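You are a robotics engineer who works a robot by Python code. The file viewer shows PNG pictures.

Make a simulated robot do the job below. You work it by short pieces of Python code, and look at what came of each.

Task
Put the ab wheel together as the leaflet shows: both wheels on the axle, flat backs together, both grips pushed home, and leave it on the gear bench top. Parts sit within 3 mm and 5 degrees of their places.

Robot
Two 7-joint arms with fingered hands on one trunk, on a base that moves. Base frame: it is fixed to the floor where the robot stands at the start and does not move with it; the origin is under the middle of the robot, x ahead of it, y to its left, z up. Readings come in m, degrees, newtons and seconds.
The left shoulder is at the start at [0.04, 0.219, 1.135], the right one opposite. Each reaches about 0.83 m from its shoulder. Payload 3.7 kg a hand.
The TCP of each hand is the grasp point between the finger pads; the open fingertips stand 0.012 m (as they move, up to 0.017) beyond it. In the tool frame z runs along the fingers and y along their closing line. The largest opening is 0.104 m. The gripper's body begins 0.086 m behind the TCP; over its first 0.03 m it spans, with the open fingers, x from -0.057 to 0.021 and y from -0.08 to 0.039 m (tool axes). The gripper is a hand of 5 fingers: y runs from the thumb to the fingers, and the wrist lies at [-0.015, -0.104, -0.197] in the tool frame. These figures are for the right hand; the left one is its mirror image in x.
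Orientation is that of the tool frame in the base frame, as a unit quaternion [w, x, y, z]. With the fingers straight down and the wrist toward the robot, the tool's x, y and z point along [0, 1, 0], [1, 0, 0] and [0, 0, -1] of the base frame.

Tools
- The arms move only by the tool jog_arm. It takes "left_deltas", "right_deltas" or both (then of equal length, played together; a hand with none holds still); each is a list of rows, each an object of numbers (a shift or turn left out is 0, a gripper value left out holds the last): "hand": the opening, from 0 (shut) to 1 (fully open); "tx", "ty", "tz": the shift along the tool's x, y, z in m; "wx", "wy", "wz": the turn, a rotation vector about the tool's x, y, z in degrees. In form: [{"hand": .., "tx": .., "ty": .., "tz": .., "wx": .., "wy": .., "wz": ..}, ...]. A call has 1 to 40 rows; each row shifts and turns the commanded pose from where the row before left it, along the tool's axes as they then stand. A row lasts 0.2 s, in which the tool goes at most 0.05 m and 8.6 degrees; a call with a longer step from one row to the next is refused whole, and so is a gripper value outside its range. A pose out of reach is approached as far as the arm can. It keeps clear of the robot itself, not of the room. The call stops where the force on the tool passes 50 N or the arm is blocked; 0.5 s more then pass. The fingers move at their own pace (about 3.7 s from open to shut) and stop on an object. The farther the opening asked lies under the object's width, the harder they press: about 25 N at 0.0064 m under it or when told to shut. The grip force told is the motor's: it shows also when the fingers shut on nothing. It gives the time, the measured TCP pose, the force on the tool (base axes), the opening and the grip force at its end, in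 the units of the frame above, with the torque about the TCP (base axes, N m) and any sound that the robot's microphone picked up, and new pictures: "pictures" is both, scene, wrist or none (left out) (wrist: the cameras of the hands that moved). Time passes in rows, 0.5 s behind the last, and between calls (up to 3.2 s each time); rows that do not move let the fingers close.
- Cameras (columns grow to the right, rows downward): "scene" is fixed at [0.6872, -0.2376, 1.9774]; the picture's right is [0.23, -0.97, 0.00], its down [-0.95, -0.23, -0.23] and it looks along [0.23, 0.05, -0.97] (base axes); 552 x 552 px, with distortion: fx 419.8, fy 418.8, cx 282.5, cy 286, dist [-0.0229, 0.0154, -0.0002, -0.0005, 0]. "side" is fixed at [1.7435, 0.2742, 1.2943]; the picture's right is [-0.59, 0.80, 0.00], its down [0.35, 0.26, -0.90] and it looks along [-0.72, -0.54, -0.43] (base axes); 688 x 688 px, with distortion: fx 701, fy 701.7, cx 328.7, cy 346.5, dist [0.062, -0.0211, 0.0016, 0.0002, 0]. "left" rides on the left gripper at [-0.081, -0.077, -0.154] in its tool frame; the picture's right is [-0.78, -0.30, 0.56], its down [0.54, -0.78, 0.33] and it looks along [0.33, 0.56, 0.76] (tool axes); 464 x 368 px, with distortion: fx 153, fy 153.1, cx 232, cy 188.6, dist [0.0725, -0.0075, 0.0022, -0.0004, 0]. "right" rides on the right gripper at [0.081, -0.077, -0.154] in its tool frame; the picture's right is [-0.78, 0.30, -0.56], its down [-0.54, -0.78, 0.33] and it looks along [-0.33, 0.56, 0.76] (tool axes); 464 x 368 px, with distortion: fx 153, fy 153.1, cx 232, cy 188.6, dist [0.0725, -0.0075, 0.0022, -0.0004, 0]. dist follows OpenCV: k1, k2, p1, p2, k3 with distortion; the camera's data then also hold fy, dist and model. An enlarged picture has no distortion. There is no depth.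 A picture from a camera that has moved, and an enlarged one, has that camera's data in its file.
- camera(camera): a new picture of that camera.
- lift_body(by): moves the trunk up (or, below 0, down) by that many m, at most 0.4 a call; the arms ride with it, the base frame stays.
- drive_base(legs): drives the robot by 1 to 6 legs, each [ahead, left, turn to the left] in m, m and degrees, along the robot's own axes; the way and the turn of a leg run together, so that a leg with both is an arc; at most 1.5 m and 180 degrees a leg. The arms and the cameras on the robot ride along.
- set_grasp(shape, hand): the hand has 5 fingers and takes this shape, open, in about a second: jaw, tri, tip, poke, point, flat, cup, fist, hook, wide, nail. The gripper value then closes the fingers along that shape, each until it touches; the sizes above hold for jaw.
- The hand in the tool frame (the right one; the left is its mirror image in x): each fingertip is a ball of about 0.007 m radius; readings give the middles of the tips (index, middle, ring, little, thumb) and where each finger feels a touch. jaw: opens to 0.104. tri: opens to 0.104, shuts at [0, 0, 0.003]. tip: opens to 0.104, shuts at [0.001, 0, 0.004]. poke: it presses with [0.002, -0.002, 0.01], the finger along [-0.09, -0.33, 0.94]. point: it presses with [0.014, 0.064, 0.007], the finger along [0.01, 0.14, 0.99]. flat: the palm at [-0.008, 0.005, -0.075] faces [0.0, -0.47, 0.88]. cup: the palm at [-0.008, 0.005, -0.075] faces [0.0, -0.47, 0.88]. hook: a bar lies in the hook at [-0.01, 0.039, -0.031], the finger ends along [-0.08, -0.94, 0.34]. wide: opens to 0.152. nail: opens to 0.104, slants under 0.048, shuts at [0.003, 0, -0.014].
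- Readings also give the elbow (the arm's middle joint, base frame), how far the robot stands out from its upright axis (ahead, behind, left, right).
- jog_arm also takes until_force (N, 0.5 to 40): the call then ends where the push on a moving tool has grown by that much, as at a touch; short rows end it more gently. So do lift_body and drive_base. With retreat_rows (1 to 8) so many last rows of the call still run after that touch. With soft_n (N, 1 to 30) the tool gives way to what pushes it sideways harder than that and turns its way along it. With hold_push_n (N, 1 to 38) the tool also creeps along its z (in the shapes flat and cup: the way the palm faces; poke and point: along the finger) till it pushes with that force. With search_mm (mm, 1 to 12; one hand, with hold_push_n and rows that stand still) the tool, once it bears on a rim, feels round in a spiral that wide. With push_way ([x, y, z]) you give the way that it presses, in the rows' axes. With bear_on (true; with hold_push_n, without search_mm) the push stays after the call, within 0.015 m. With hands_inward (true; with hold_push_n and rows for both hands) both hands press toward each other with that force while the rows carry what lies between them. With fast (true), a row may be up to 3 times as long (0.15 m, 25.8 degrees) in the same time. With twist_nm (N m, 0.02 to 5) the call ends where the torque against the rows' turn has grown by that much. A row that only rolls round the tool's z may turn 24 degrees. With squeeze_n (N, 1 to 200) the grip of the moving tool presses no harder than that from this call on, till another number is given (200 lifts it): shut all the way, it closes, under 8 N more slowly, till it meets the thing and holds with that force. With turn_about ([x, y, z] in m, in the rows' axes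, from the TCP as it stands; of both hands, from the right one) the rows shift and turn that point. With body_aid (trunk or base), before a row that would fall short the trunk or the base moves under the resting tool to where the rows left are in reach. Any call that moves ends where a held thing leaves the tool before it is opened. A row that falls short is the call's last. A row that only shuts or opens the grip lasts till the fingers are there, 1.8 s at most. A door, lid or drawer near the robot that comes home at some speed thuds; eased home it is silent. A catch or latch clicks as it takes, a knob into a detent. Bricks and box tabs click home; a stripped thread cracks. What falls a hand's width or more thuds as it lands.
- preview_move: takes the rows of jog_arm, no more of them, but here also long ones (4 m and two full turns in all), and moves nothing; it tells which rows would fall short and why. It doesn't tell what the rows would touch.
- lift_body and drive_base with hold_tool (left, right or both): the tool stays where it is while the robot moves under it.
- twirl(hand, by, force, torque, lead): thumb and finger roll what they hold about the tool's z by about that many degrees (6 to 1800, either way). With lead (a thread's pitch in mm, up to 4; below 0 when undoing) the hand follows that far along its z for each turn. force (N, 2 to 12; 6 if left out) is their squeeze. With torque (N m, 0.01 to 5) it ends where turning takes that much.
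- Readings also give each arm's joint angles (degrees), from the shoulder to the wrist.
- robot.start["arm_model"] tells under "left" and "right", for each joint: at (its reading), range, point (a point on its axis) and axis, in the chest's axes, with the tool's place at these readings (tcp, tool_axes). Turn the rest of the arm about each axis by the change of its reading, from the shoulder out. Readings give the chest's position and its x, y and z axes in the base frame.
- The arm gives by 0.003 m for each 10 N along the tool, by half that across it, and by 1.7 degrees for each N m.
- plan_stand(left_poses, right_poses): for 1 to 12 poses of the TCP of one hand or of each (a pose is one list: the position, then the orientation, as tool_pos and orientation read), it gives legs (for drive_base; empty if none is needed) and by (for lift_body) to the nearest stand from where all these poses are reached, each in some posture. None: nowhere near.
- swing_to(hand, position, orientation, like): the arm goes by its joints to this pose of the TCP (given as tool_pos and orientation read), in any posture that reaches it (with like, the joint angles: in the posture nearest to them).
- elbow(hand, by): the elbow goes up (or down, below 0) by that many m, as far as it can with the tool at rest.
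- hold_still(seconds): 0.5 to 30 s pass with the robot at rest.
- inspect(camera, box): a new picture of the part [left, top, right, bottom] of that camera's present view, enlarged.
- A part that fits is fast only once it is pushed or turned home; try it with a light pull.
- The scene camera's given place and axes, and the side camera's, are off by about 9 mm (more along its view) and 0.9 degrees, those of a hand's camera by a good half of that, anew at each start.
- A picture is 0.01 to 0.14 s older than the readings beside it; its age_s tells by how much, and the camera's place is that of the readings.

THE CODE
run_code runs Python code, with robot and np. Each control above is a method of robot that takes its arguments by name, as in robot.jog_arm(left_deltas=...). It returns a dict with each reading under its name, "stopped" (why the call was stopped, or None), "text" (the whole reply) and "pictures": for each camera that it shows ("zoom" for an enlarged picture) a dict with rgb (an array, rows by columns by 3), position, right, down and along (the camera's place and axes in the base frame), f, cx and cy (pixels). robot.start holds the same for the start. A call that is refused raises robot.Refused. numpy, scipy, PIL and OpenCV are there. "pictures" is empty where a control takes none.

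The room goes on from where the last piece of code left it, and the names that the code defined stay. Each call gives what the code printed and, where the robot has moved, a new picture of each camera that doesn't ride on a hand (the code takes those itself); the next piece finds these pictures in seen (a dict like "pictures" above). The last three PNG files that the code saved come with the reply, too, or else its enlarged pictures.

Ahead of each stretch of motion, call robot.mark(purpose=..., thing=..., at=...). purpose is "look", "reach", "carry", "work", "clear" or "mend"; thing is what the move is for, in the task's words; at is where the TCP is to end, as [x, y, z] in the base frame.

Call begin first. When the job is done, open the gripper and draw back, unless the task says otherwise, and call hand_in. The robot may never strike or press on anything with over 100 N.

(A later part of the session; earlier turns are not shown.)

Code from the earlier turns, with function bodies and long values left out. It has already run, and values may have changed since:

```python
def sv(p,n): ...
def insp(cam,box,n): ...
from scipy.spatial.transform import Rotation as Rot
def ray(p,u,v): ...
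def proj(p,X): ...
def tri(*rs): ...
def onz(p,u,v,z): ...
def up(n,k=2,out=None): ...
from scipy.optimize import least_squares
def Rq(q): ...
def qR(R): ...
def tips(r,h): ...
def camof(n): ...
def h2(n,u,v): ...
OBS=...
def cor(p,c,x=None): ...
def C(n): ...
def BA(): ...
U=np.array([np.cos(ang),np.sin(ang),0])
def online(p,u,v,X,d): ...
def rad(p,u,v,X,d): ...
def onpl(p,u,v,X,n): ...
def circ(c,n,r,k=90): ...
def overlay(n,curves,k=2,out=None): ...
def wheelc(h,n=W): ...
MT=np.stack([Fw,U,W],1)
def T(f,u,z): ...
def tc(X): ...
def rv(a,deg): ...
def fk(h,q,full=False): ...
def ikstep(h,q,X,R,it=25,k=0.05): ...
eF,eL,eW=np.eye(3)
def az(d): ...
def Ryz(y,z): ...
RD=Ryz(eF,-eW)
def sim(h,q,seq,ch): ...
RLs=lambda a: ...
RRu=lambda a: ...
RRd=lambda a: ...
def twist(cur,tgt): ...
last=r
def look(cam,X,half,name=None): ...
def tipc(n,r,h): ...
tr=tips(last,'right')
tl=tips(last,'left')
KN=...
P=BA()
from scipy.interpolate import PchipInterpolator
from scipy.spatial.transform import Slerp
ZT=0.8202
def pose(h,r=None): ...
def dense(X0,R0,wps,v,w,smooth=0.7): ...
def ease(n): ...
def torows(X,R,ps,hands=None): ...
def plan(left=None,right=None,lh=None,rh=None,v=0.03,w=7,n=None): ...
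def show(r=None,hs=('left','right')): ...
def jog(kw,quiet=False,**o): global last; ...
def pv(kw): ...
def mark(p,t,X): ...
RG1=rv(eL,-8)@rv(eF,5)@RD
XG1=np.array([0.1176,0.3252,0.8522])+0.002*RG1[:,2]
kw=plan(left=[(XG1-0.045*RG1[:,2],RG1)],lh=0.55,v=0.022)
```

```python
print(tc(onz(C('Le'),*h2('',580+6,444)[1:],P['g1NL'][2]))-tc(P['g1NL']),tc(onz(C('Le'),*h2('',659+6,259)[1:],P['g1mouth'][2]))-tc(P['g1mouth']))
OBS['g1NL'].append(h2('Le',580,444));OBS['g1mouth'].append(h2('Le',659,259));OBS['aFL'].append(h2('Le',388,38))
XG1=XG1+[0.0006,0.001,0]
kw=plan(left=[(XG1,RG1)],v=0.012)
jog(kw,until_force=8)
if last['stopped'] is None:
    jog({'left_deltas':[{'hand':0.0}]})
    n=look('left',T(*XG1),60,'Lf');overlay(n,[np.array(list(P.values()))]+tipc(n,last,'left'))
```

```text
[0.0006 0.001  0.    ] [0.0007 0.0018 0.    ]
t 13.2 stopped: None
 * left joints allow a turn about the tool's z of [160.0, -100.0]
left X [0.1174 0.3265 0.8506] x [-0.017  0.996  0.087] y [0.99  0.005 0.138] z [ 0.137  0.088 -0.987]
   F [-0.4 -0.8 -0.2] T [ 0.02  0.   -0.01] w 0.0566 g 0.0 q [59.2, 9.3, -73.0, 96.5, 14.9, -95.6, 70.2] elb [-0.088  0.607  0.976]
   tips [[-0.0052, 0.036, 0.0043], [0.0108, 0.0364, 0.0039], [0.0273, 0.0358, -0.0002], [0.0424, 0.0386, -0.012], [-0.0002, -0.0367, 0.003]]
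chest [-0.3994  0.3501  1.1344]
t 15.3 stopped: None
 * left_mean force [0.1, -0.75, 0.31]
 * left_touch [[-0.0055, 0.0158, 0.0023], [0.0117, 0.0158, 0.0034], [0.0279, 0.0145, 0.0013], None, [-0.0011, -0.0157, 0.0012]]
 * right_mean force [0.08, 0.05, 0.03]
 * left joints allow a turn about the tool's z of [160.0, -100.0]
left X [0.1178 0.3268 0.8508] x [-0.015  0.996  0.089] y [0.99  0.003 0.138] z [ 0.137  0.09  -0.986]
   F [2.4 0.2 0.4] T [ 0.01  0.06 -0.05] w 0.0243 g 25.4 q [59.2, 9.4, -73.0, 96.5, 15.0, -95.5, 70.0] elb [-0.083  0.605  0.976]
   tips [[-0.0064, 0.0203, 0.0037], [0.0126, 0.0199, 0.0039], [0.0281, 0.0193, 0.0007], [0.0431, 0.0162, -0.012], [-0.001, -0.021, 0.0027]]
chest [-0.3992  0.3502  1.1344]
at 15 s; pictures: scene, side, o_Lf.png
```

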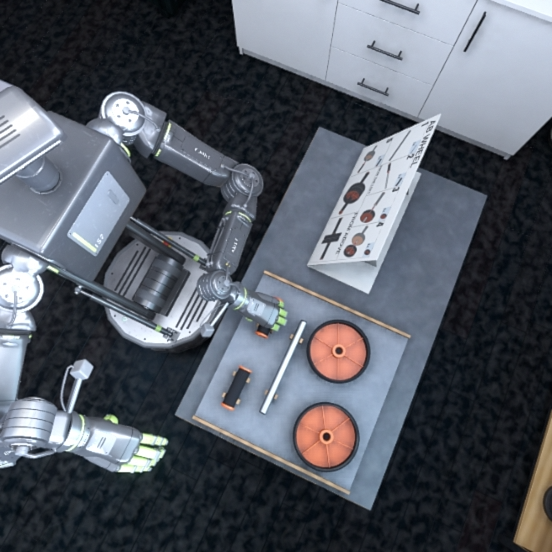

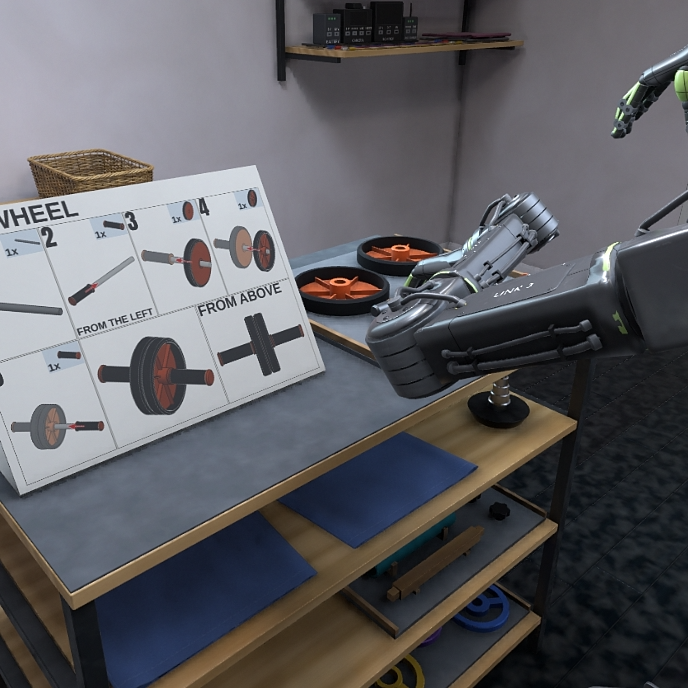

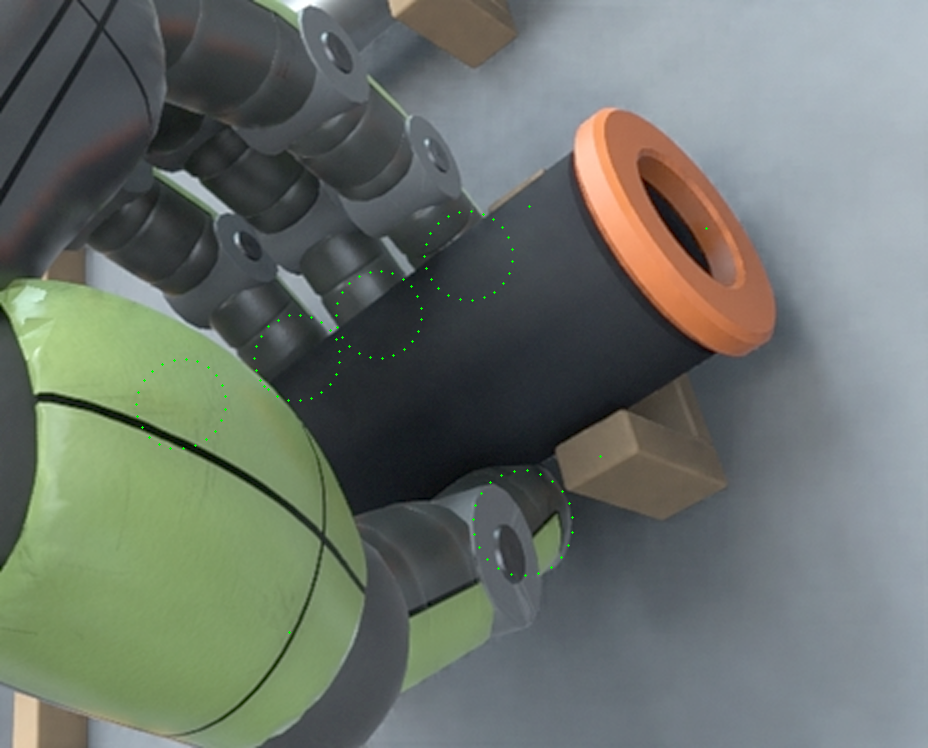

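```python
Xl,Rl=pose('left')
gax=Rl.T@(-eL); gcap=Rl.T@(np.array([0.1182,0.3935,0.8522])-Xl); print(gax,gcap)
ST=np.array([0.07,0.505,ZT])
def align(a,b):
    a=a/np.linalg.norm(a);b=b/np.linalg.norm(b);c=np.cross(a,b);s=np.linalg.norm(c)
    return np.eye(3) if s<1e-9 else Rot.from_rotvec(c/s*np.arctan2(s,a@b)).as_matrix()
def Lstand(a,dz=0,at=None):
    R=RLs(a);R=align(R@gax,eW)@R
    return ((ST if at is None else np.array(at))+[0,0,dz]-R@gcap,R)
Xs,Rs_=Lstand(-45,0.025)
def mixR(A,B,s): return Rot.from_rotvec(Rot.from_matrix(B@A.T).as_rotvec()*s).as_matrix()@A
XA=np.array([0.2060,0.271,0.8525])
Xr,Rr=pose('right')
kw=plan(left=[(Xl+[0,0,.03],Rl),(Xl+[-.005,.03,.065],mixR(Rl,Rs_,.15)),(Xs+[.01,-.04,.03],mixR(Rl,Rs_,.7)),(Xs,Rs_)],
        right=[([0.10,0.06,1.03],RD),([0.195,0.23,0.94],RD),(XA+[0,0,.045],RD)],rh=0.40,v=0.018,w=6.5)
if pv(kw):
    mark('carry','first grip',Lstand(-45)[0]);jog(kw)
Xl,Rl=pose('left')
def gripc(cap,a):
    cap=T(*cap);a=MT@a
    return [circ(cap+a*.1108,a,.0108,40),circ(cap+a*.1108,a,.0182,40),circ(cap+a*.004,a,.0192,40)]
cv=gripc(Xl+Rl@gcap,Rl@gax)
n=look('left',T(*(Xl+[0,0,.01])),60,'Lg');overlay(n,cv)
n=look('side',T(*(Xl+[0,0,-.01])),60,'Sg');overlay(n,cv)
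n=look('right',T(*XA),60,'Rg');overlay(n,[np.array(list(P.values()))]+tipc(n,last,'right')+[circ(T(.206,u,.8525),U,.0102,30) for u in(.25,.28,.367)])
```

```text
[-0.9959 -0.0026 -0.0902] [0.0665 0.0008 0.0047]
27 rows: every row is in reach
t 21.8 stopped: None
 * left_touch [[-0.0055, 0.0153, 0.0016], [0.0092, 0.0156, 0.0044], [0.0266, 0.0139, 0.0009], None, [0.0003, -0.0172, 0.003]]
 * left joints allow a turn about the tool's z of [20.0, -130.0]
 * right joints allow a turn about the tool's z of [90.0, -100.0]
left X [0.0701 0.5035 0.9105] x [-0.062  0.065 -0.996] y [0.706 0.708 0.002] z [ 0.705 -0.703 -0.089]
   F [-0.6  0.7 -0.1] T [-0.03 -0.03 -0.03] w 0.023 g 24.9 q [-7.7, 33.6, -24.1, 127.1, -35.7, -34.8, 147.3] elb [-0.377  0.742  0.868]
   tips [[-0.0064, 0.0194, 0.0042], [0.0096, 0.0201, 0.0035], [0.0281, 0.0193, 0.0007], [0.0431, 0.0162, -0.012], [0.0005, -0.0217, 0.0038]]
right X [0.2046 0.2724 0.8982] x [ 0.001  1.    -0.   ] y [ 1.    -0.001 -0.002] z [-0.002 -0.    -1.   ]
   F [0.2 0.6 0.3] T [-0.02  0.01  0.  ] w 0.0414 g 0.1 q [61.8, 18.3, -53.7, 84.9, 30.6, -86.7, 47.4] elb [-0.085  0.049  1.003]
   tips [[0.006, 0.0278, 0.0041], [-0.0111, 0.0281, 0.004], [-0.027, 0.0286, 0.0], [-0.0419, 0.0288, -0.0122], [0.0001, -0.0292, 0.0033]]
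chest [-0.3985  0.3541  1.1355]
at 22 s; pictures: scene, side, o_Lg.png, o_Sg.png, o_Rg.png
```

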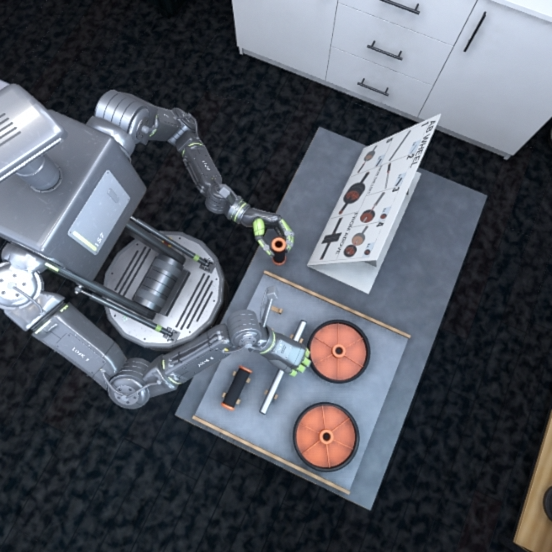

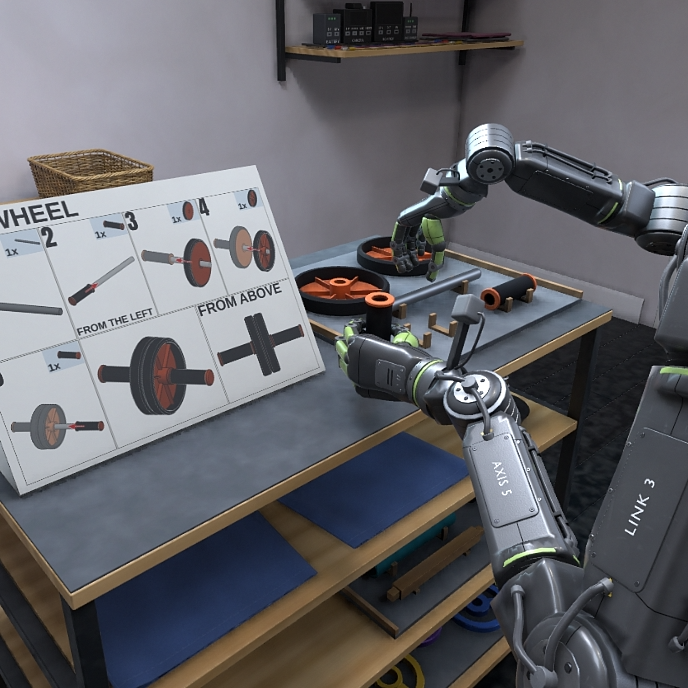

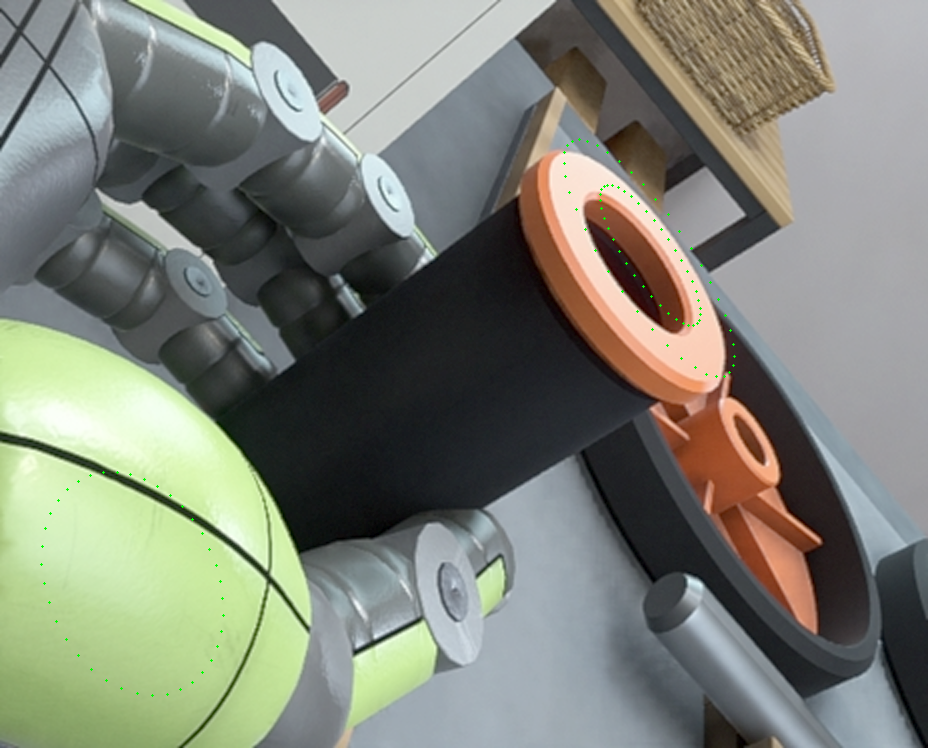

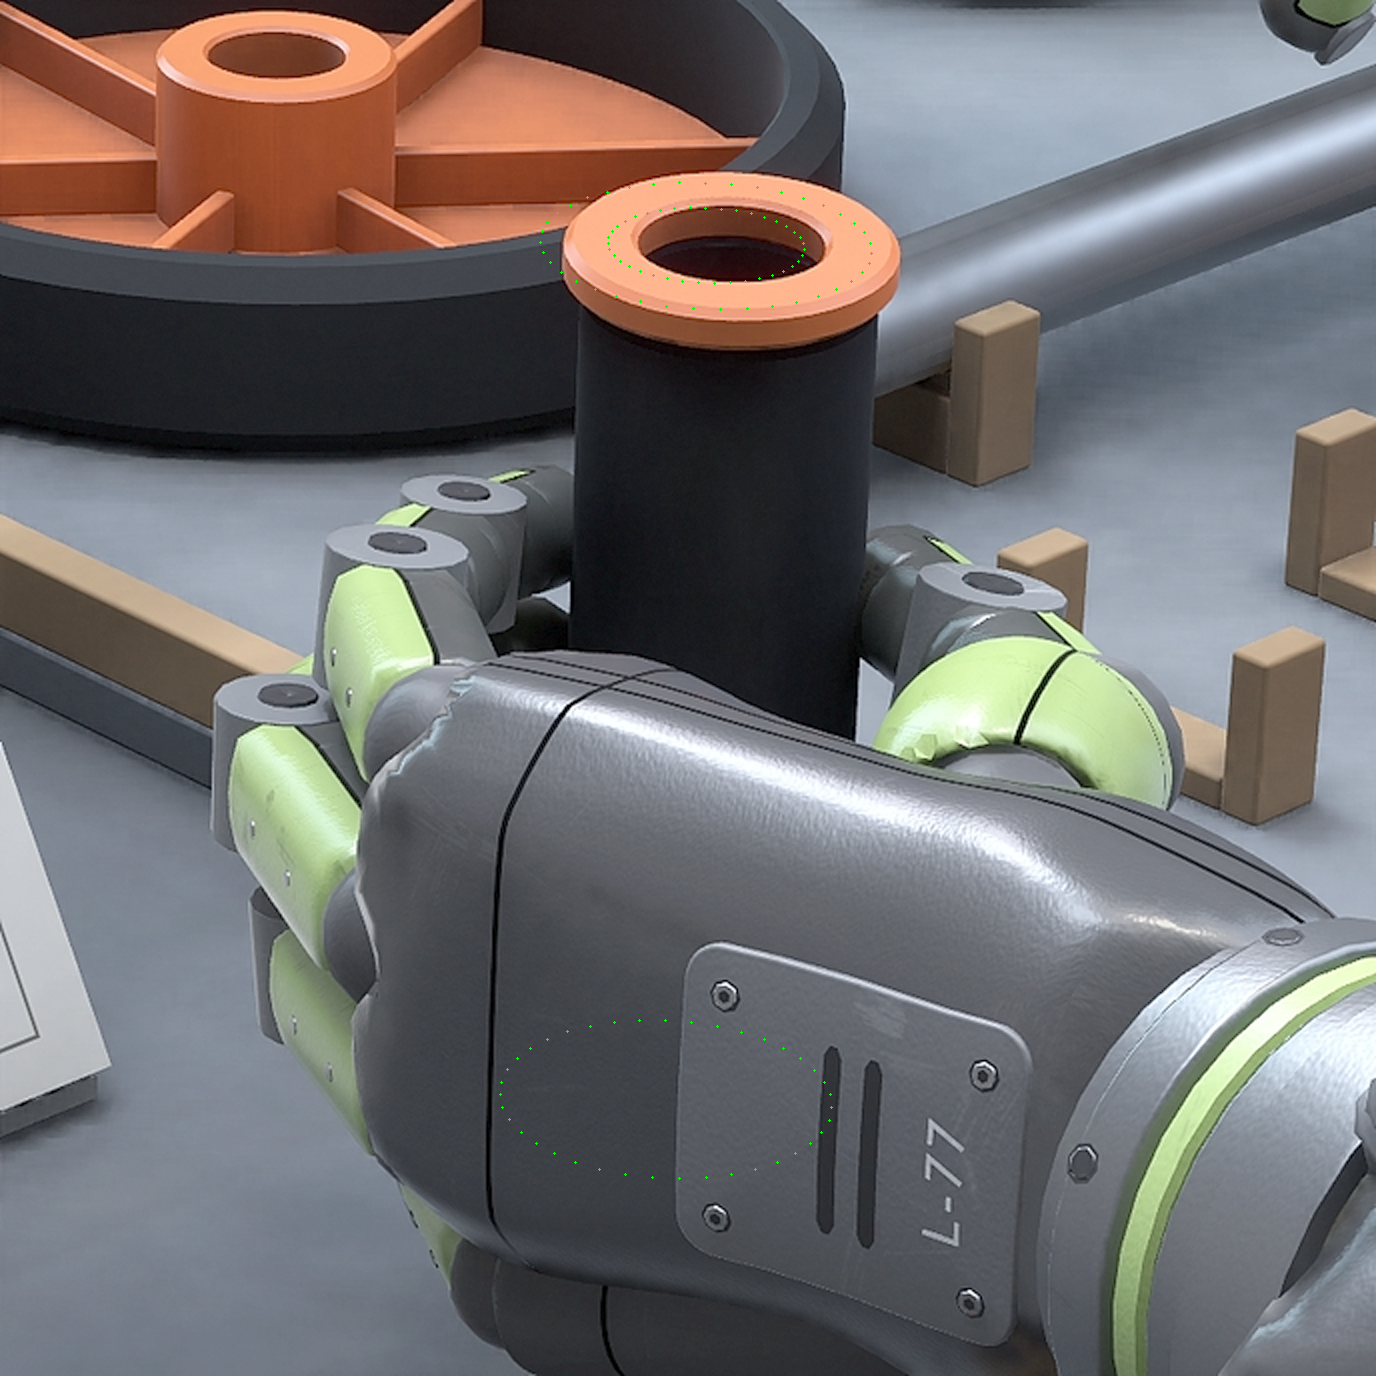

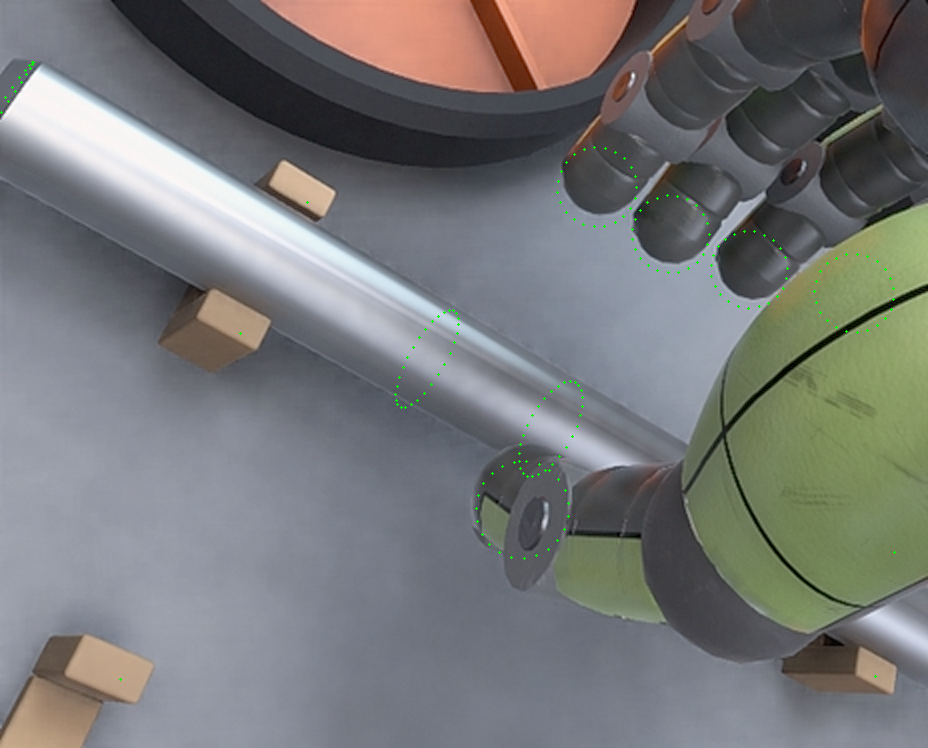

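```python
def fitcyl(X0,a0,r,sil,ends,sc=2,freer=True):
    X0=np.array(X0,float);a0=np.array(a0,float);b1=np.cross(a0,[.3,.5,.8]);b1/=np.linalg.norm(b1);b2=np.cross(a0,b1)
    def ry(n,u,v):
        o,d=ray(C(n),(u+.5)/sc-.5,(v+.5)/sc-.5);return tc(o),d@MT
    S_=[ry(*s) for s in sil];E_=[(ry(*e[:3]),e[3]) for e in ends]
    def mk(x):
        a=a0+x[3]*b1+x[4]*b2;return X0+x[:3],a/np.linalg.norm(a)
    def res(x):
        X,a=mk(x);out=[]
        for o,d in S_:
            n=np.cross(d,a);out.append(abs((o-X)@n)/np.linalg.norm(n)-r-x[5])
        for (o,d),s in E_: out+=list(np.cross(X+a*s-o,d))
        return np.r_[out,x[:3]*0.02,x[3:5]*0.0005,x[5]*0.3]*1000
    s=least_squares(res,np.zeros(6),x_scale=0.01);X,a=mk(s.x)
    print('fit',X,a,'r',round(r+s.x[5],4),'res',res(s.x)[:-6].round(1));return X,a
m,a=fitcyl(Xl+Rl@(gcap+gax*.1108),Rl@gax,.0167,[('Sg',579,330),('Sg',569,630),('Sg',877,340),('Sg',868,520),('Sg',857,730),('Lg',518,200),('Lg',230,403),('Lg',645,403),('Lg',490,503)],[('Sg',733,245,0),('Lg',639,264,0)])
n=look('scene',T(*(Xl+[0,0,-.01])),46,'Tg');overlay(n,gripc(m-a*.1108,a))
overlay('Lg',gripc(m-a*.1108,a))
print(tc(onz(C('Rg'),*h2('',229,319)[1:],P['aFL'][2]))-tc(P['aFL']),tc(onz(C('Rg'),*h2('',300,191)[1:],P['aFR'][2]))-tc(P['aFR']))
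```

```text
fit [0.0642 0.5062 0.9553] [-0.0038  0.0103  0.9999] r 0.0161 res [ 0.2  0.3  0.3  0.2  0.1 -0.4 -0.  -0.9  0.1 -0.9 -0.7 -0.2  0.4  1.   0. ]
[0.0013 0.0028 0.    ] [0.0013 0.0021 0.    ]
at 22 s; pictures: o_Tg.png, o_Lg.png
```

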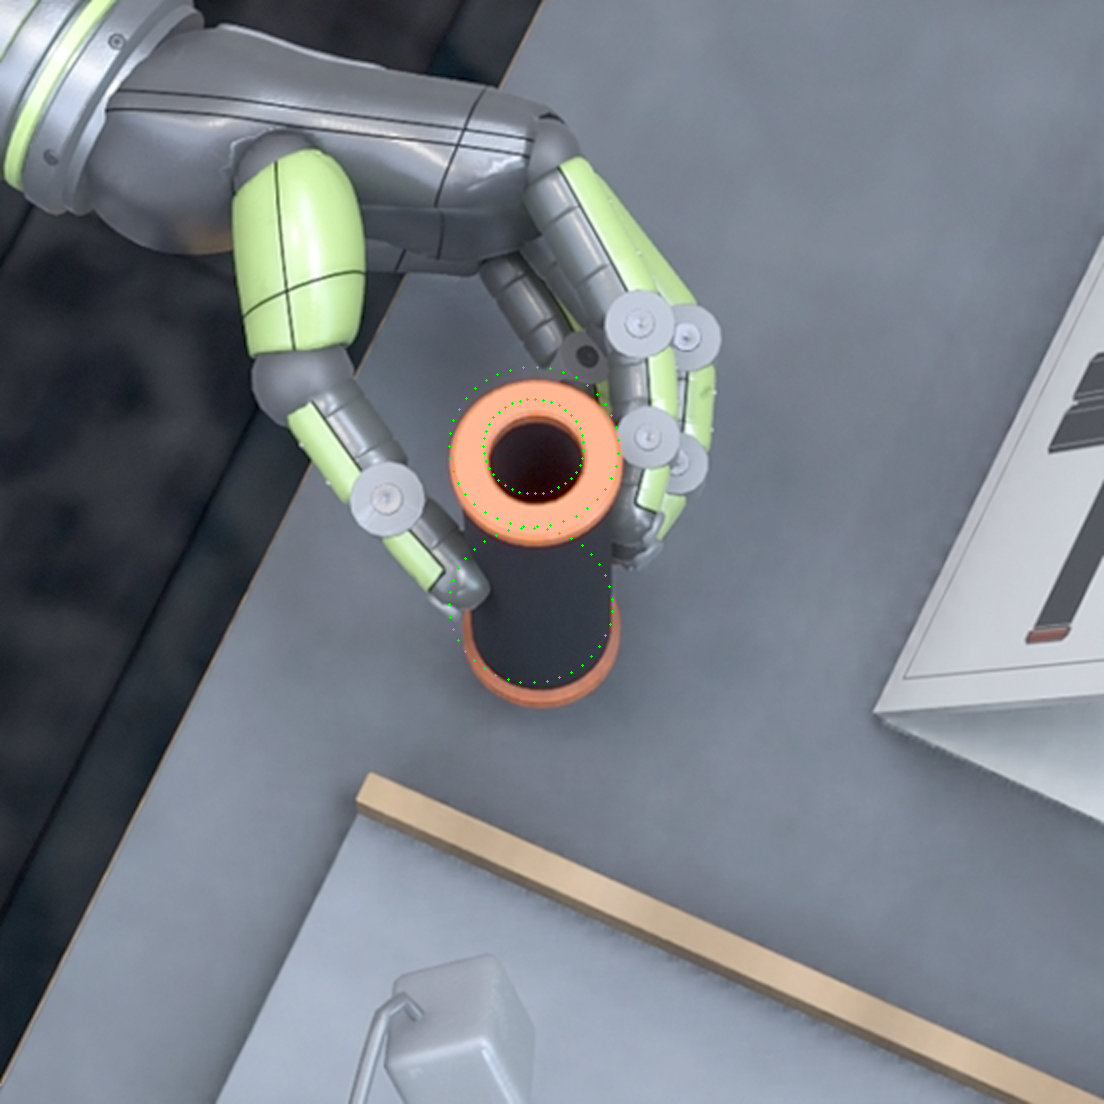

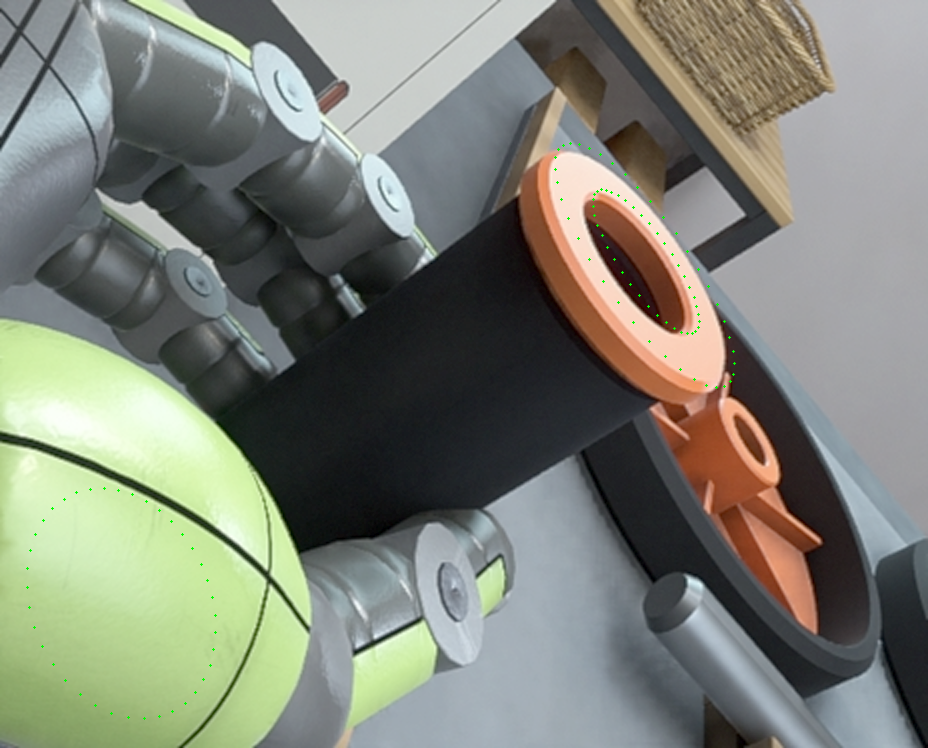

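```python
m,a=fitcyl(m,a,.0165,[('Sg',579,330),('Sg',569,630),('Sg',877,340),('Sg',868,520),('Sg',857,730)],[('Sg',733,245,0),('Tg',536,460,0),('Tg',541,630,-.1055)])
print('in tool',Rl.T@(m-Xl),Rl.T@a)
m2,a2=fitcyl(m,a,.0165,[('Lg',518,200),('Lg',230,403),('Lg',645,403),('Lg',490,503)],[('Lg',639,264,0)])
print('in tool',Rl.T@(m2-Xl),Rl.T@a2)
overlay('Tg',gripc(m-a*.1108,a)+tipc('Tg',last,'left'))
overlay('Lg',gripc(m-a*.1108,a)+tipc('Lg',last,'left')+[np.array(list(P.values()))])
```

```text
fit [0.0662 0.5037 0.9552] [-0.0329  0.0346  0.9989] r 0.0164 res [ 0.1  0.1 -0.1 -0.1 -0.  -0.  -0.  -0.  -0.2  0.2  0.1 -0.1  0.1  0. ]
in tool [-0.0443 -0.0025 -0.0069] [-0.9906  0.0034 -0.1369]
fit [0.0718 0.5037 0.9516] [ 0.1722 -0.0399  0.9842] r 0.0162 res [ 0.1 -0.  -0.2  0.1 -0.1  0.  -0.2]
in tool [-0.0411  0.0014 -0.0027] [-0.9935  0.0955  0.0614]
at 22 s; pictures: o_Tg.png, o_Lg.png
```

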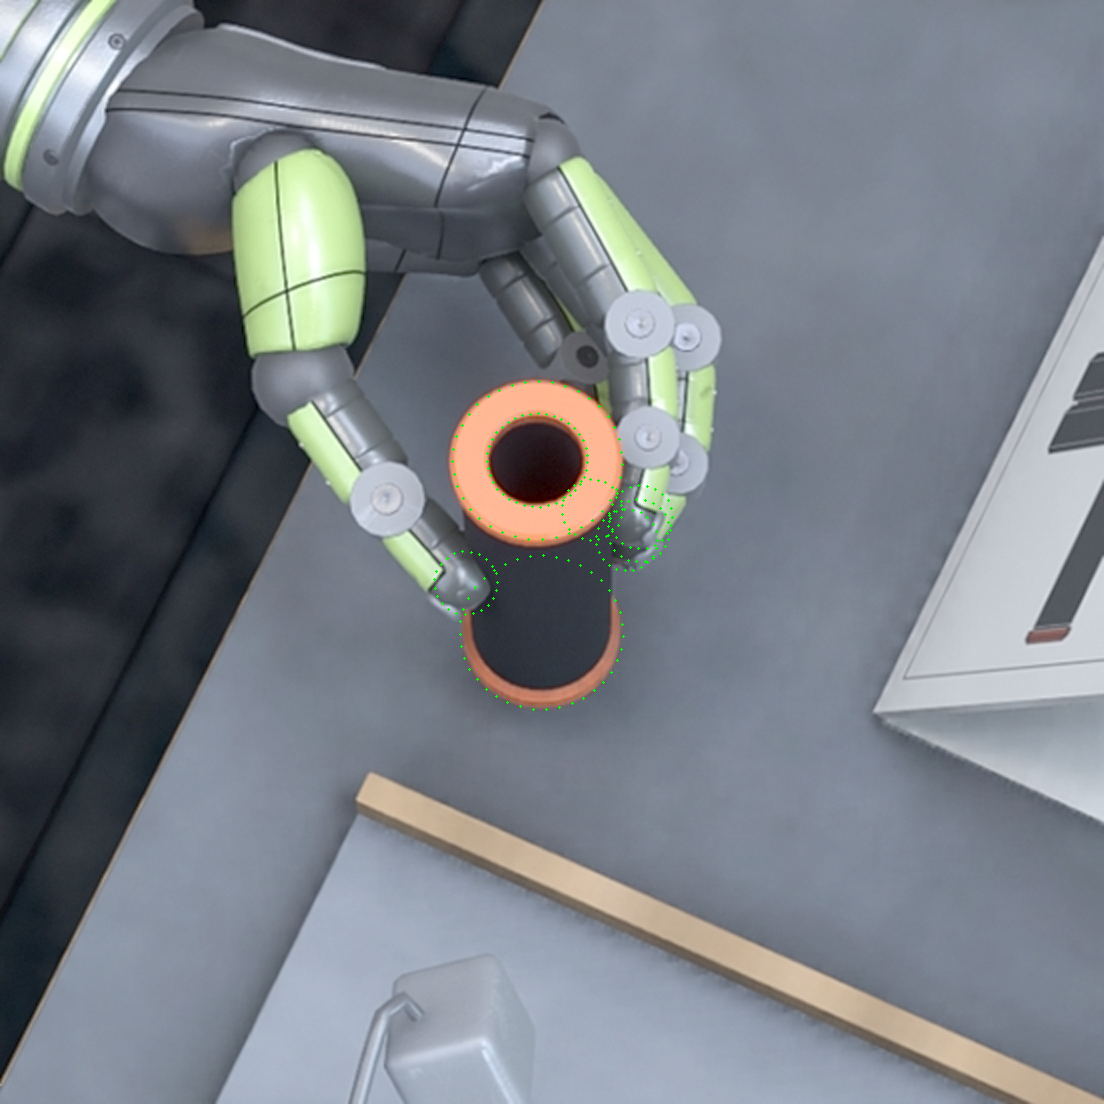

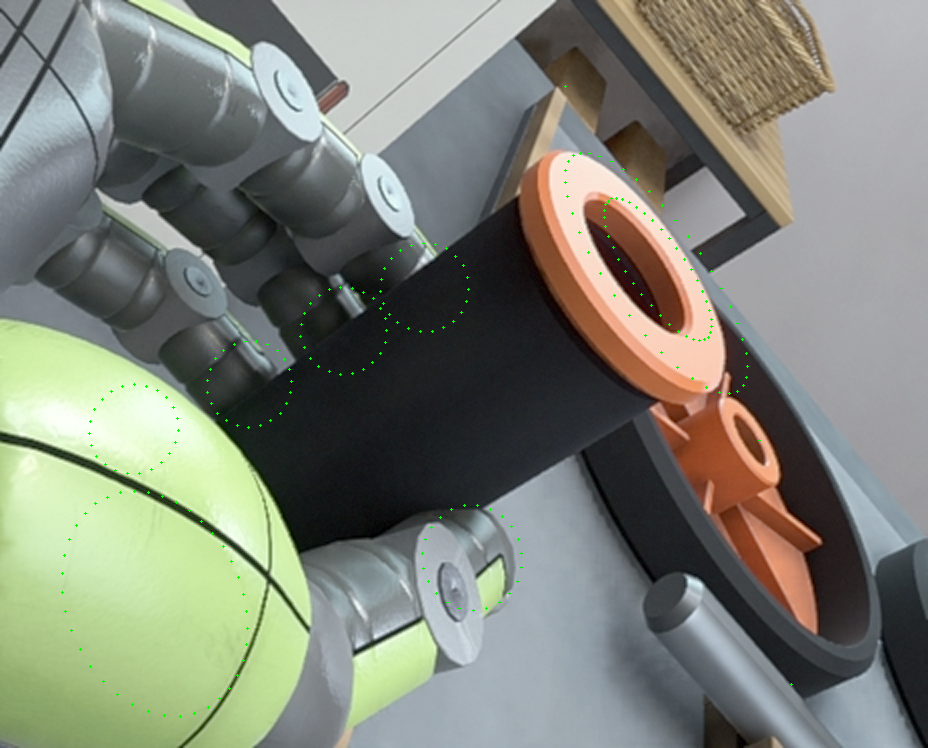

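```python
OBS['m1']=[h2('Sg',733,245),h2('Tg',536,460),h2('Lg',639,264)];OBS['hubA'].append(h2('Lg',749,440))
OBS['aFL'].append(h2('Rg',229,319));OBS['aFR'].append(h2('Rg',300,191))
P=BA()
m,a=fitcyl(m,a,.0165,[('Sg',579,330),('Sg',569,630),('Sg',877,340),('Sg',868,520),('Sg',857,730)],[('Sg',733,245,0),('Tg',536,460,0),('Tg',541,630,-.1055)])
for k in ['aFL','aFR','aNL','aNR','axN','tabNL','hubA','hubB']: print(k,tc(P[k]))
gax=Rl.T@a;gcap=Rl.T@(m-a*.1108-Xl)
XA=np.array([0.2070,0.2725,0.8527])
kw=plan(left=[Lstand(-45,0.003)],right=[(XA,RD)],v=0.012)
mark('reach','axle',XA);jog(kw,until_force=6)
if last['stopped'] is None:
    jog(plan(left=[Lstand(-45,-0.002)],n=6),until_force=3)
    jog({'right_deltas':[{'hand':0.0}]})
```

```text
hubA ('Lg', 374.25, 219.75) [2.6189 0.2669]
aFL ('Le', 193.75, 18.75) [ 4.0727 -0.8495]
aNL ('Ra', 287.25, 172.0) [-0.4372 -1.7498]
aNR ('Ra', 313.25, 144.25) [-0.3376 -1.7902]
g1NL ('Le', 289.75, 221.75) [ 3.2636 -0.2786]
g2FL ('Ra', 165.25, 279.0) [-0.3707 -2.1849]
g2NL ('Ra', 276.25, 344.75) [-0.0443 -2.8856]
g2FR ('Ra', 215.25, 226.25) [-0.4998 -2.1633]
g2NR ('Ra', 317.75, 291.25) [ 0.2533 -2.6941]
g1mouth ('L3', 237.75, 253.25) [-0.5626 -1.8839]
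g1mouth ('R2', 289.75, 87.75) [1.6502 0.6779]
tabNL ('L5', 134.75, 303.75) [-1.2508  1.5901]
tabNL ('R4', 62.75, 177.75) [-0.0978  1.9481]
('s5', 211, 537) [0.6936 1.2776]
('s5', 167, 541) [ 2.1079 -0.6078]
('s5', 130, 529) [ 2.2651 -1.0025]
('s5', 328, 506) [ 1.0779 -0.5491]
('s6', 585, 513) [-1.282 -1.376]
('s6', 652, 537) [-1.2678 -3.2111]
('t6', 431, 124) [1.6277 0.7464]
('t7', 193, 385) [-0.4097  3.1311]
('R3', 295.25, 254.75) [ 0.0578 -1.0766]
('Sa', 278.25, 482.75) [0.9477 0.4886]
('Sa', 306.75, 481.25) [0.6087 0.0918]
('Sb', 82.75, 468.25) [-0.0721 -0.9461]
('Sb', 136.25, 470.75) [ 0.0332 -1.235 ]
('Ta', 478.25, 320.25) [-0.2155  0.6027]
scene [ 0.4636  0.7603 -0.3412] [6.6341 2.6403 0.3938]
side [-0.7728  0.0249 -0.5673] [ 1.1802 -0.8027  5.2086]
left [-0.1353 -0.5317 -0.6165] [ 0.4376 -4.3421  9.9229]
right [0.1014 0.2389 0.0894] [-1.284   2.8368 -5.1066]
fit [0.0656 0.504  0.9544] [-0.0322  0.0353  0.9989] r 0.0165 res [ 0.1  0.1 -0.1 -0.1 -0.  -0.  -0.  -0.  -0.2  0.2  0.1 -0.1  0.1  0. ]
aFL [0.1923 0.3146 0.8525]
aFR [0.2202 0.3145 0.8525]
aNL [0.1927 0.1547 0.8525]
aNR [0.2206 0.1547 0.8522]
axN [0.2059 0.1018 0.8511]
tabNL [-0.0012  0.0005  0.8192]
hubA [0.3224 0.3321 0.858 ]
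hubB [0.3785 0.1191 0.8581]
t 24.4 stopped: None
 * left_touch [[-0.0052, 0.0153, 0.0015], [0.0115, 0.0147, 0.0036], [0.0266, 0.0129, -0.0003], None, [-0.0015, -0.0168, 0.0019]]
 * left joints allow a turn about the tool's z of [20.0, -130.0]
 * right joints allow a turn about the tool's z of [90.0, -100.0]
left X [0.0718 0.5053 0.8916] x [-0.091  0.092 -0.992] y [0.705 0.709 0.001] z [ 0.703 -0.699 -0.129]
   F [ 1.1 -0.4  0.3] T [-0.02 -0.02 -0.02] w 0.0221 g 24.8 q [-7.6, 33.5, -24.4, 124.6, -35.5, -34.0, 146.5] elb [-0.38   0.742  0.866]
   tips [[-0.0064, 0.0194, 0.0042], [0.0116, 0.019, 0.0035], [0.0283, 0.0178, -0.0008], [0.0431, 0.0162, -0.012], [0.0003, -0.0218, 0.0027]]
right X [0.2059 0.273  0.8553] x [ 0.001  1.    -0.   ] y [ 1.    -0.001 -0.004] z [-0.004 -0.    -1.   ]
   F [ 0.2 -0.6 -0.2] T [ 0.01  0.   -0.01] w 0.0414 g 0.0 q [57.9, 18.0, -55.1, 82.4, 27.7, -81.4, 47.8] elb [-0.095  0.051  0.981]
   tips [[0.006, 0.0278, 0.0041], [-0.0111, 0.0281, 0.004], [-0.027, 0.0286, 0.0], [-0.0419, 0.0288, -0.0122], [0.0001, -0.0292, 0.0033]]
chest [-0.3985  0.3543  1.1355]
t 26.5 stopped: stopped in row 6 (left hand): the force on the tool changed by as much as was asked; the commanded pose now lies on the row's line, as far along as the tool got
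 * left_touch [[-0.0058, 0.0158, 0.0015], [0.0101, 0.0151, 0.0034], [0.0265, 0.0126, -0.0007], None, [-0.0009, -0.0169, 0.0021]]
 * left joints allow a turn about the tool's z of [20.0, -130.0]
 * stopped in row 6 (left hand) the force on the tool changed by as much as was asked; the commanded pose now lies on the row's line, as far along as the tool got
left X [0.074  0.5083 0.8862] x [-0.098  0.106 -0.99 ] y [0.713 0.701 0.005] z [ 0.694 -0.705 -0.144]
   F [-0.2  0.2  1.1] T [-0.02 -0.01 -0.01] w 0.0225 g 25.2 q [-7.4, 34.1, -24.3, 123.8, -34.9, -33.1, 146.1] elb [-0.376  0.74   0.868]
   tips [[-0.0064, 0.0194, 0.0042], [0.0098, 0.0191, 0.0043], [0.0267, 0.0179, -0.0005], [0.0431, 0.0162, -0.012], [0.0003, -0.0218, 0.0027]]
chest [-0.3987  0.3541  1.1355]
t 28.6 stopped: None
 * left_mean force [0.04, 0.15, 1.26]
 * left_touch [[-0.0063, 0.0149, 0.0014], [0.0098, 0.0145, 0.0037], [0.027, 0.0129, -0.0003], None, [-0.0005, -0.0166, 0.0015]]
 * right_mean force [-0.11, -0.89, 0.51]
 * right_touch [[0.0061, 0.0095, 0.0026], [-0.0095, 0.0098, 0.0036], [-0.0274, 0.0091, 0.0015], None, [0.0007, -0.0096, 0.0028]]
 * right joints allow a turn about the tool's z of [90.0, -100.0]
right X [0.2058 0.2729 0.8558] x [-0.003  1.     0.002] y [ 1.     0.003 -0.   ] z [-0.     0.002 -1.   ]
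   F [0.2 0.4 1.1] T [-0.01  0.03  0.11] w 0.0128 g 25.1 q [57.9, 18.1, -55.1, 82.4, 27.8, -81.3, 47.6] elb [-0.095  0.051  0.981]
   tips [[0.0064, 0.014, 0.0034], [-0.0095, 0.0143, 0.0033], [-0.0279, 0.0142, -0.0003], [-0.0433, 0.0104, -0.0122], [0.0005, -0.0156, 0.0035]]
chest [-0.3988  0.3541  1.1355]
at 29 s; pictures: scene, side
```

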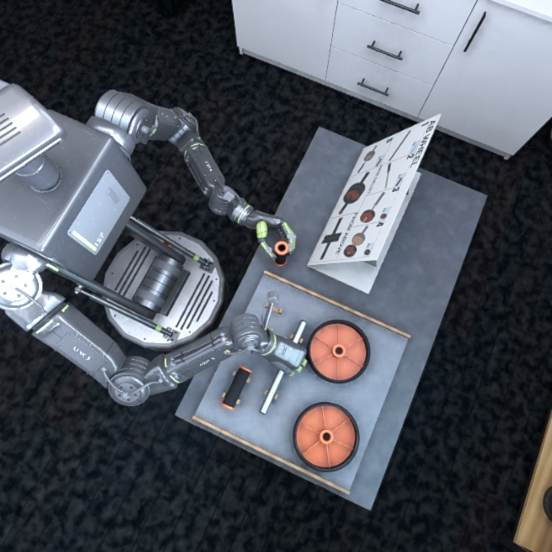

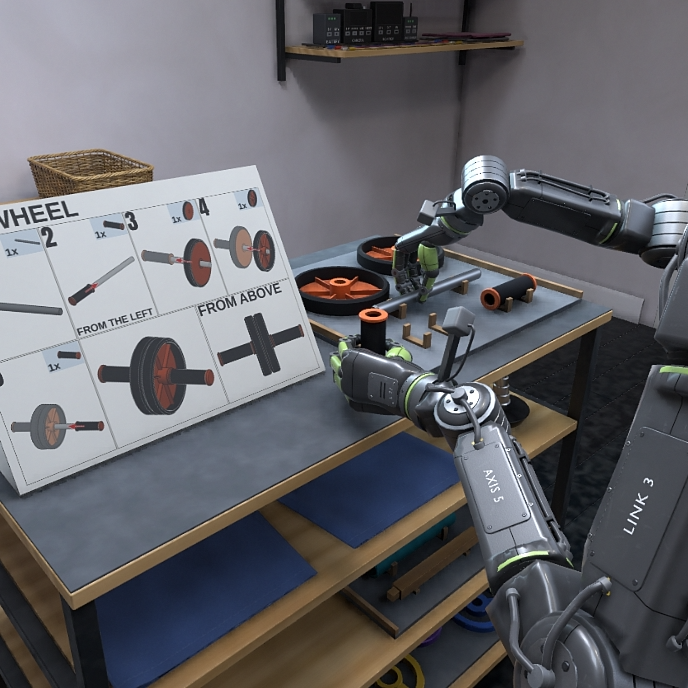

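```python
Xr,Rr=pose('right')
aax=Rr.T@eL; aend=Rr.T@(np.array([0.206,0.1018,0.8523])-Xr);print(aax,aend)
mark('carry','axle',ST+[0,0,0.3])
kw=plan(right=[(Xr+[0,0,.03],Rr)],n=5);kw['right_deltas']+=[{},{}]
jog(kw)
def axc(e,a,ss=(0.003,.1,.2,.262)):
    return [circ(T(*(e+a*s)),MT@a,.0101,30) for s in ss]
Xr,Rr=pose('right')
n=look('side',T(*(Xr+[0,-.02,0])),70,'Sh');overlay(n,axc(Xr+Rr@aend,Rr@aax))
```

```text
[1.     0.0035 0.002 ] [-0.1711 -0.0004  0.0032]
t 30.2 stopped: None
 * left_mean force [0.07, 0.66, 1.71]
 * left_touch [[-0.0066, 0.0145, 0.0026], [0.0099, 0.0143, 0.0035], [0.027, 0.0135, -0.0006], None, [-0.001, -0.0166, 0.0016]]
 * right_mean force [0.22, -0.23, -0.76]
 * right_touch [[0.0058, 0.01, 0.0038], [-0.0112, 0.0094, 0.0043], [-0.0274, 0.0068, 0.0011], None, [0.0004, -0.0095, 0.0028]]
 * right joints allow a turn about the tool's z of [90.0, -100.0]
right X [0.2064 0.2738 0.8852] x [-0.001  1.     0.002] y [ 1.     0.001 -0.   ] z [-0.     0.002 -1.   ]
   F [-0.4  0.  -1.1] T [0.09 0.02 0.01] w 0.0121 g 25.0 q [60.4, 17.9, -53.6, 83.8, 29.4, -85.0, 47.0] elb [-0.089  0.054  0.994]
   tips [[0.0064, 0.014, 0.0034], [-0.0109, 0.013, 0.0052], [-0.0285, 0.0112, -0.0008], [-0.0433, 0.0104, -0.0122], [0.0021, -0.0152, 0.0036]]
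chest [-0.3986  0.3541  1.1355]
at 30 s; pictures: scene, side, o_Sh.png
```

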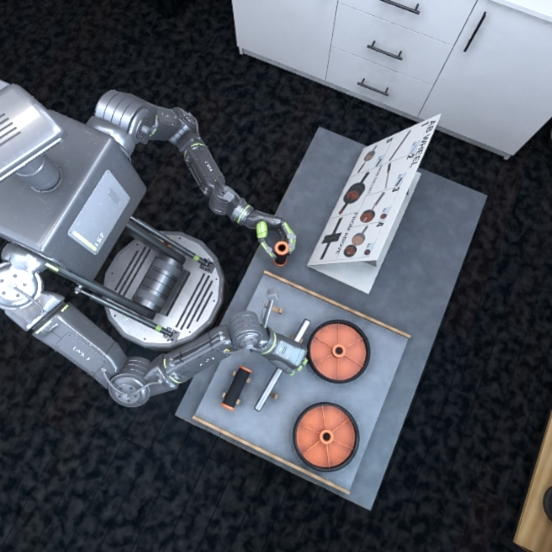

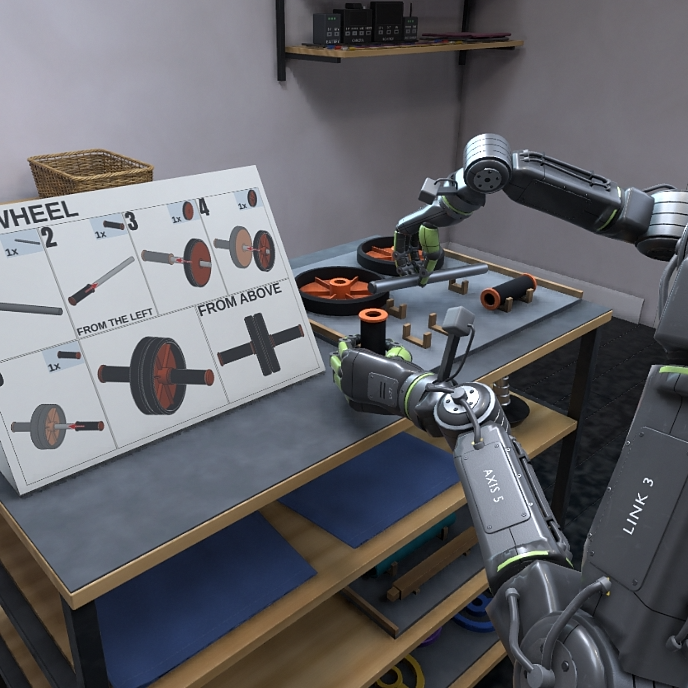

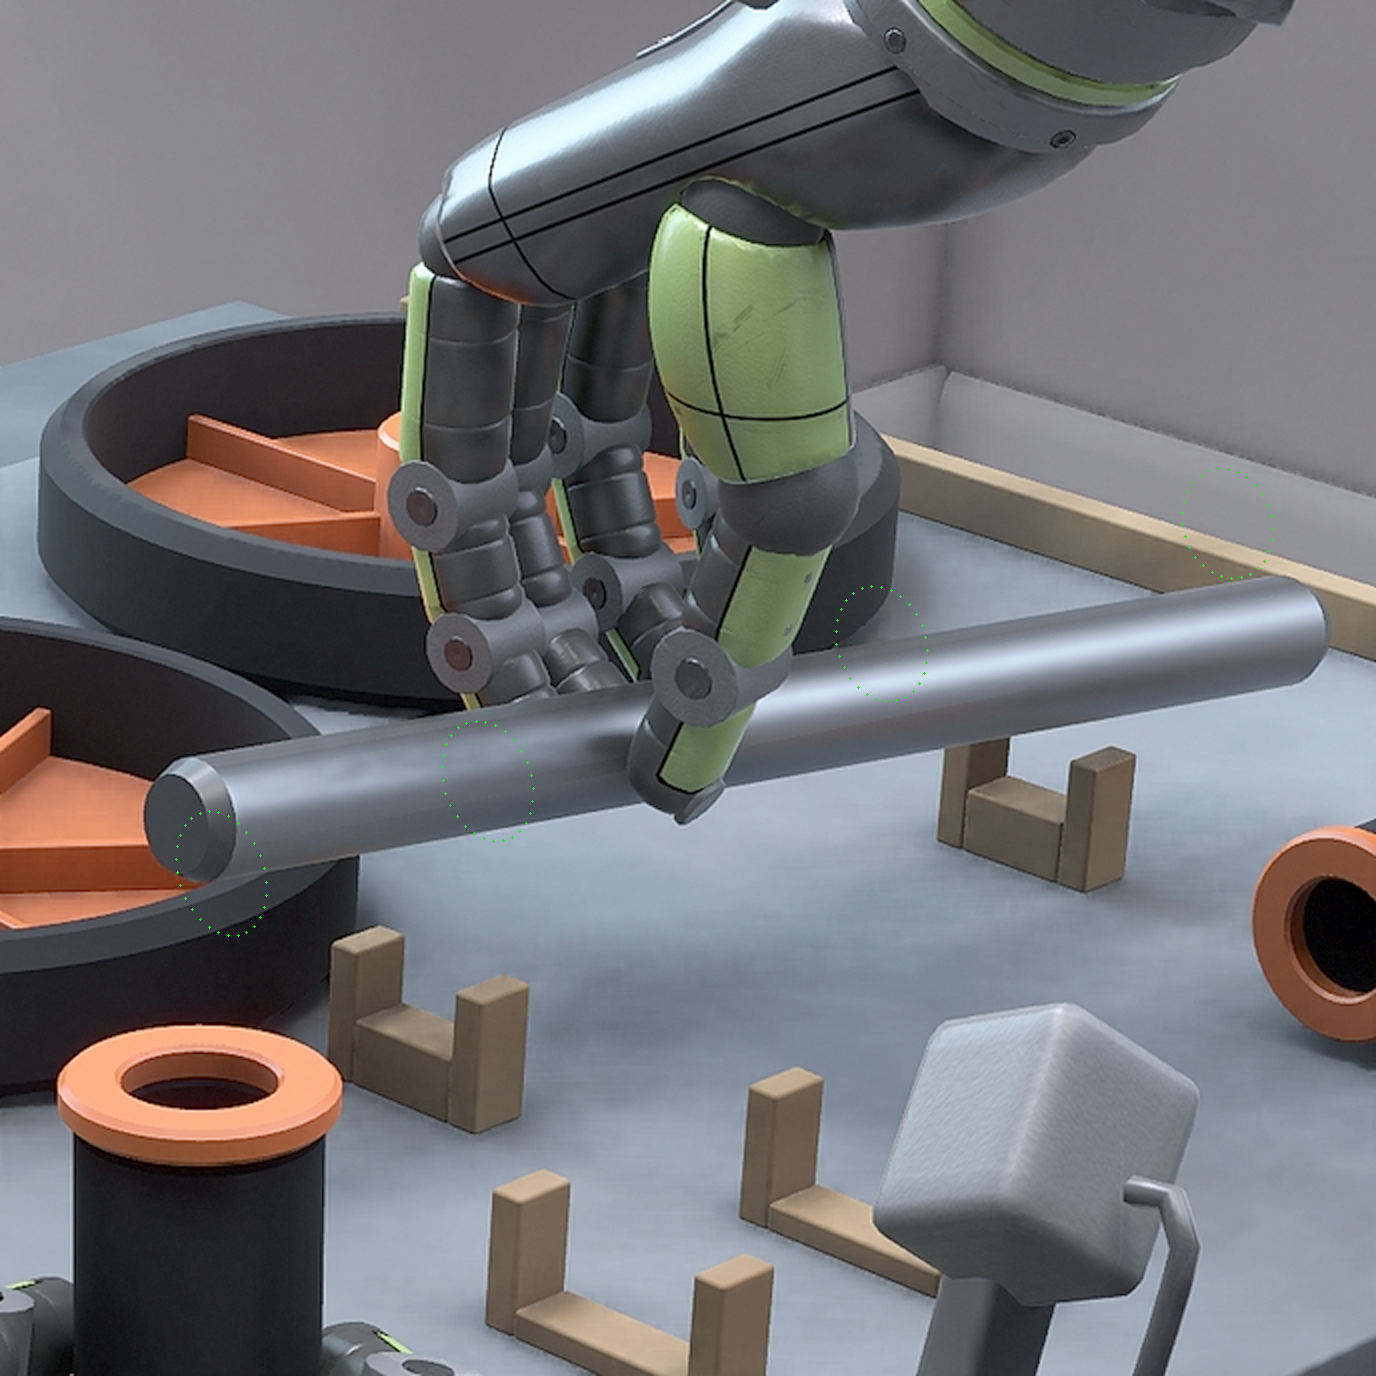

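```python
n=look('scene',T(*(Xr+[0,-.04,0])),55,'Th');overlay(n,axc(Xr+Rr@aend,Rr@aax))
Xl,Rl=pose('left');cv=gripc(Xl+Rl@gcap,Rl@gax);print(Xl+Rl@gcap,Rl@gax)
n=look('scene',T(*Xl),46,'Ti');overlay(n,cv)
n=look('side',T(*Xl),60,'Si');overlay(n,cv)
```

```text
[0.0707 0.5075 0.8194] [ 0.0022 -0.0039  1.    ]
at 30 s; pictures: o_Th.png, o_Ti.png, o_Si.png
```

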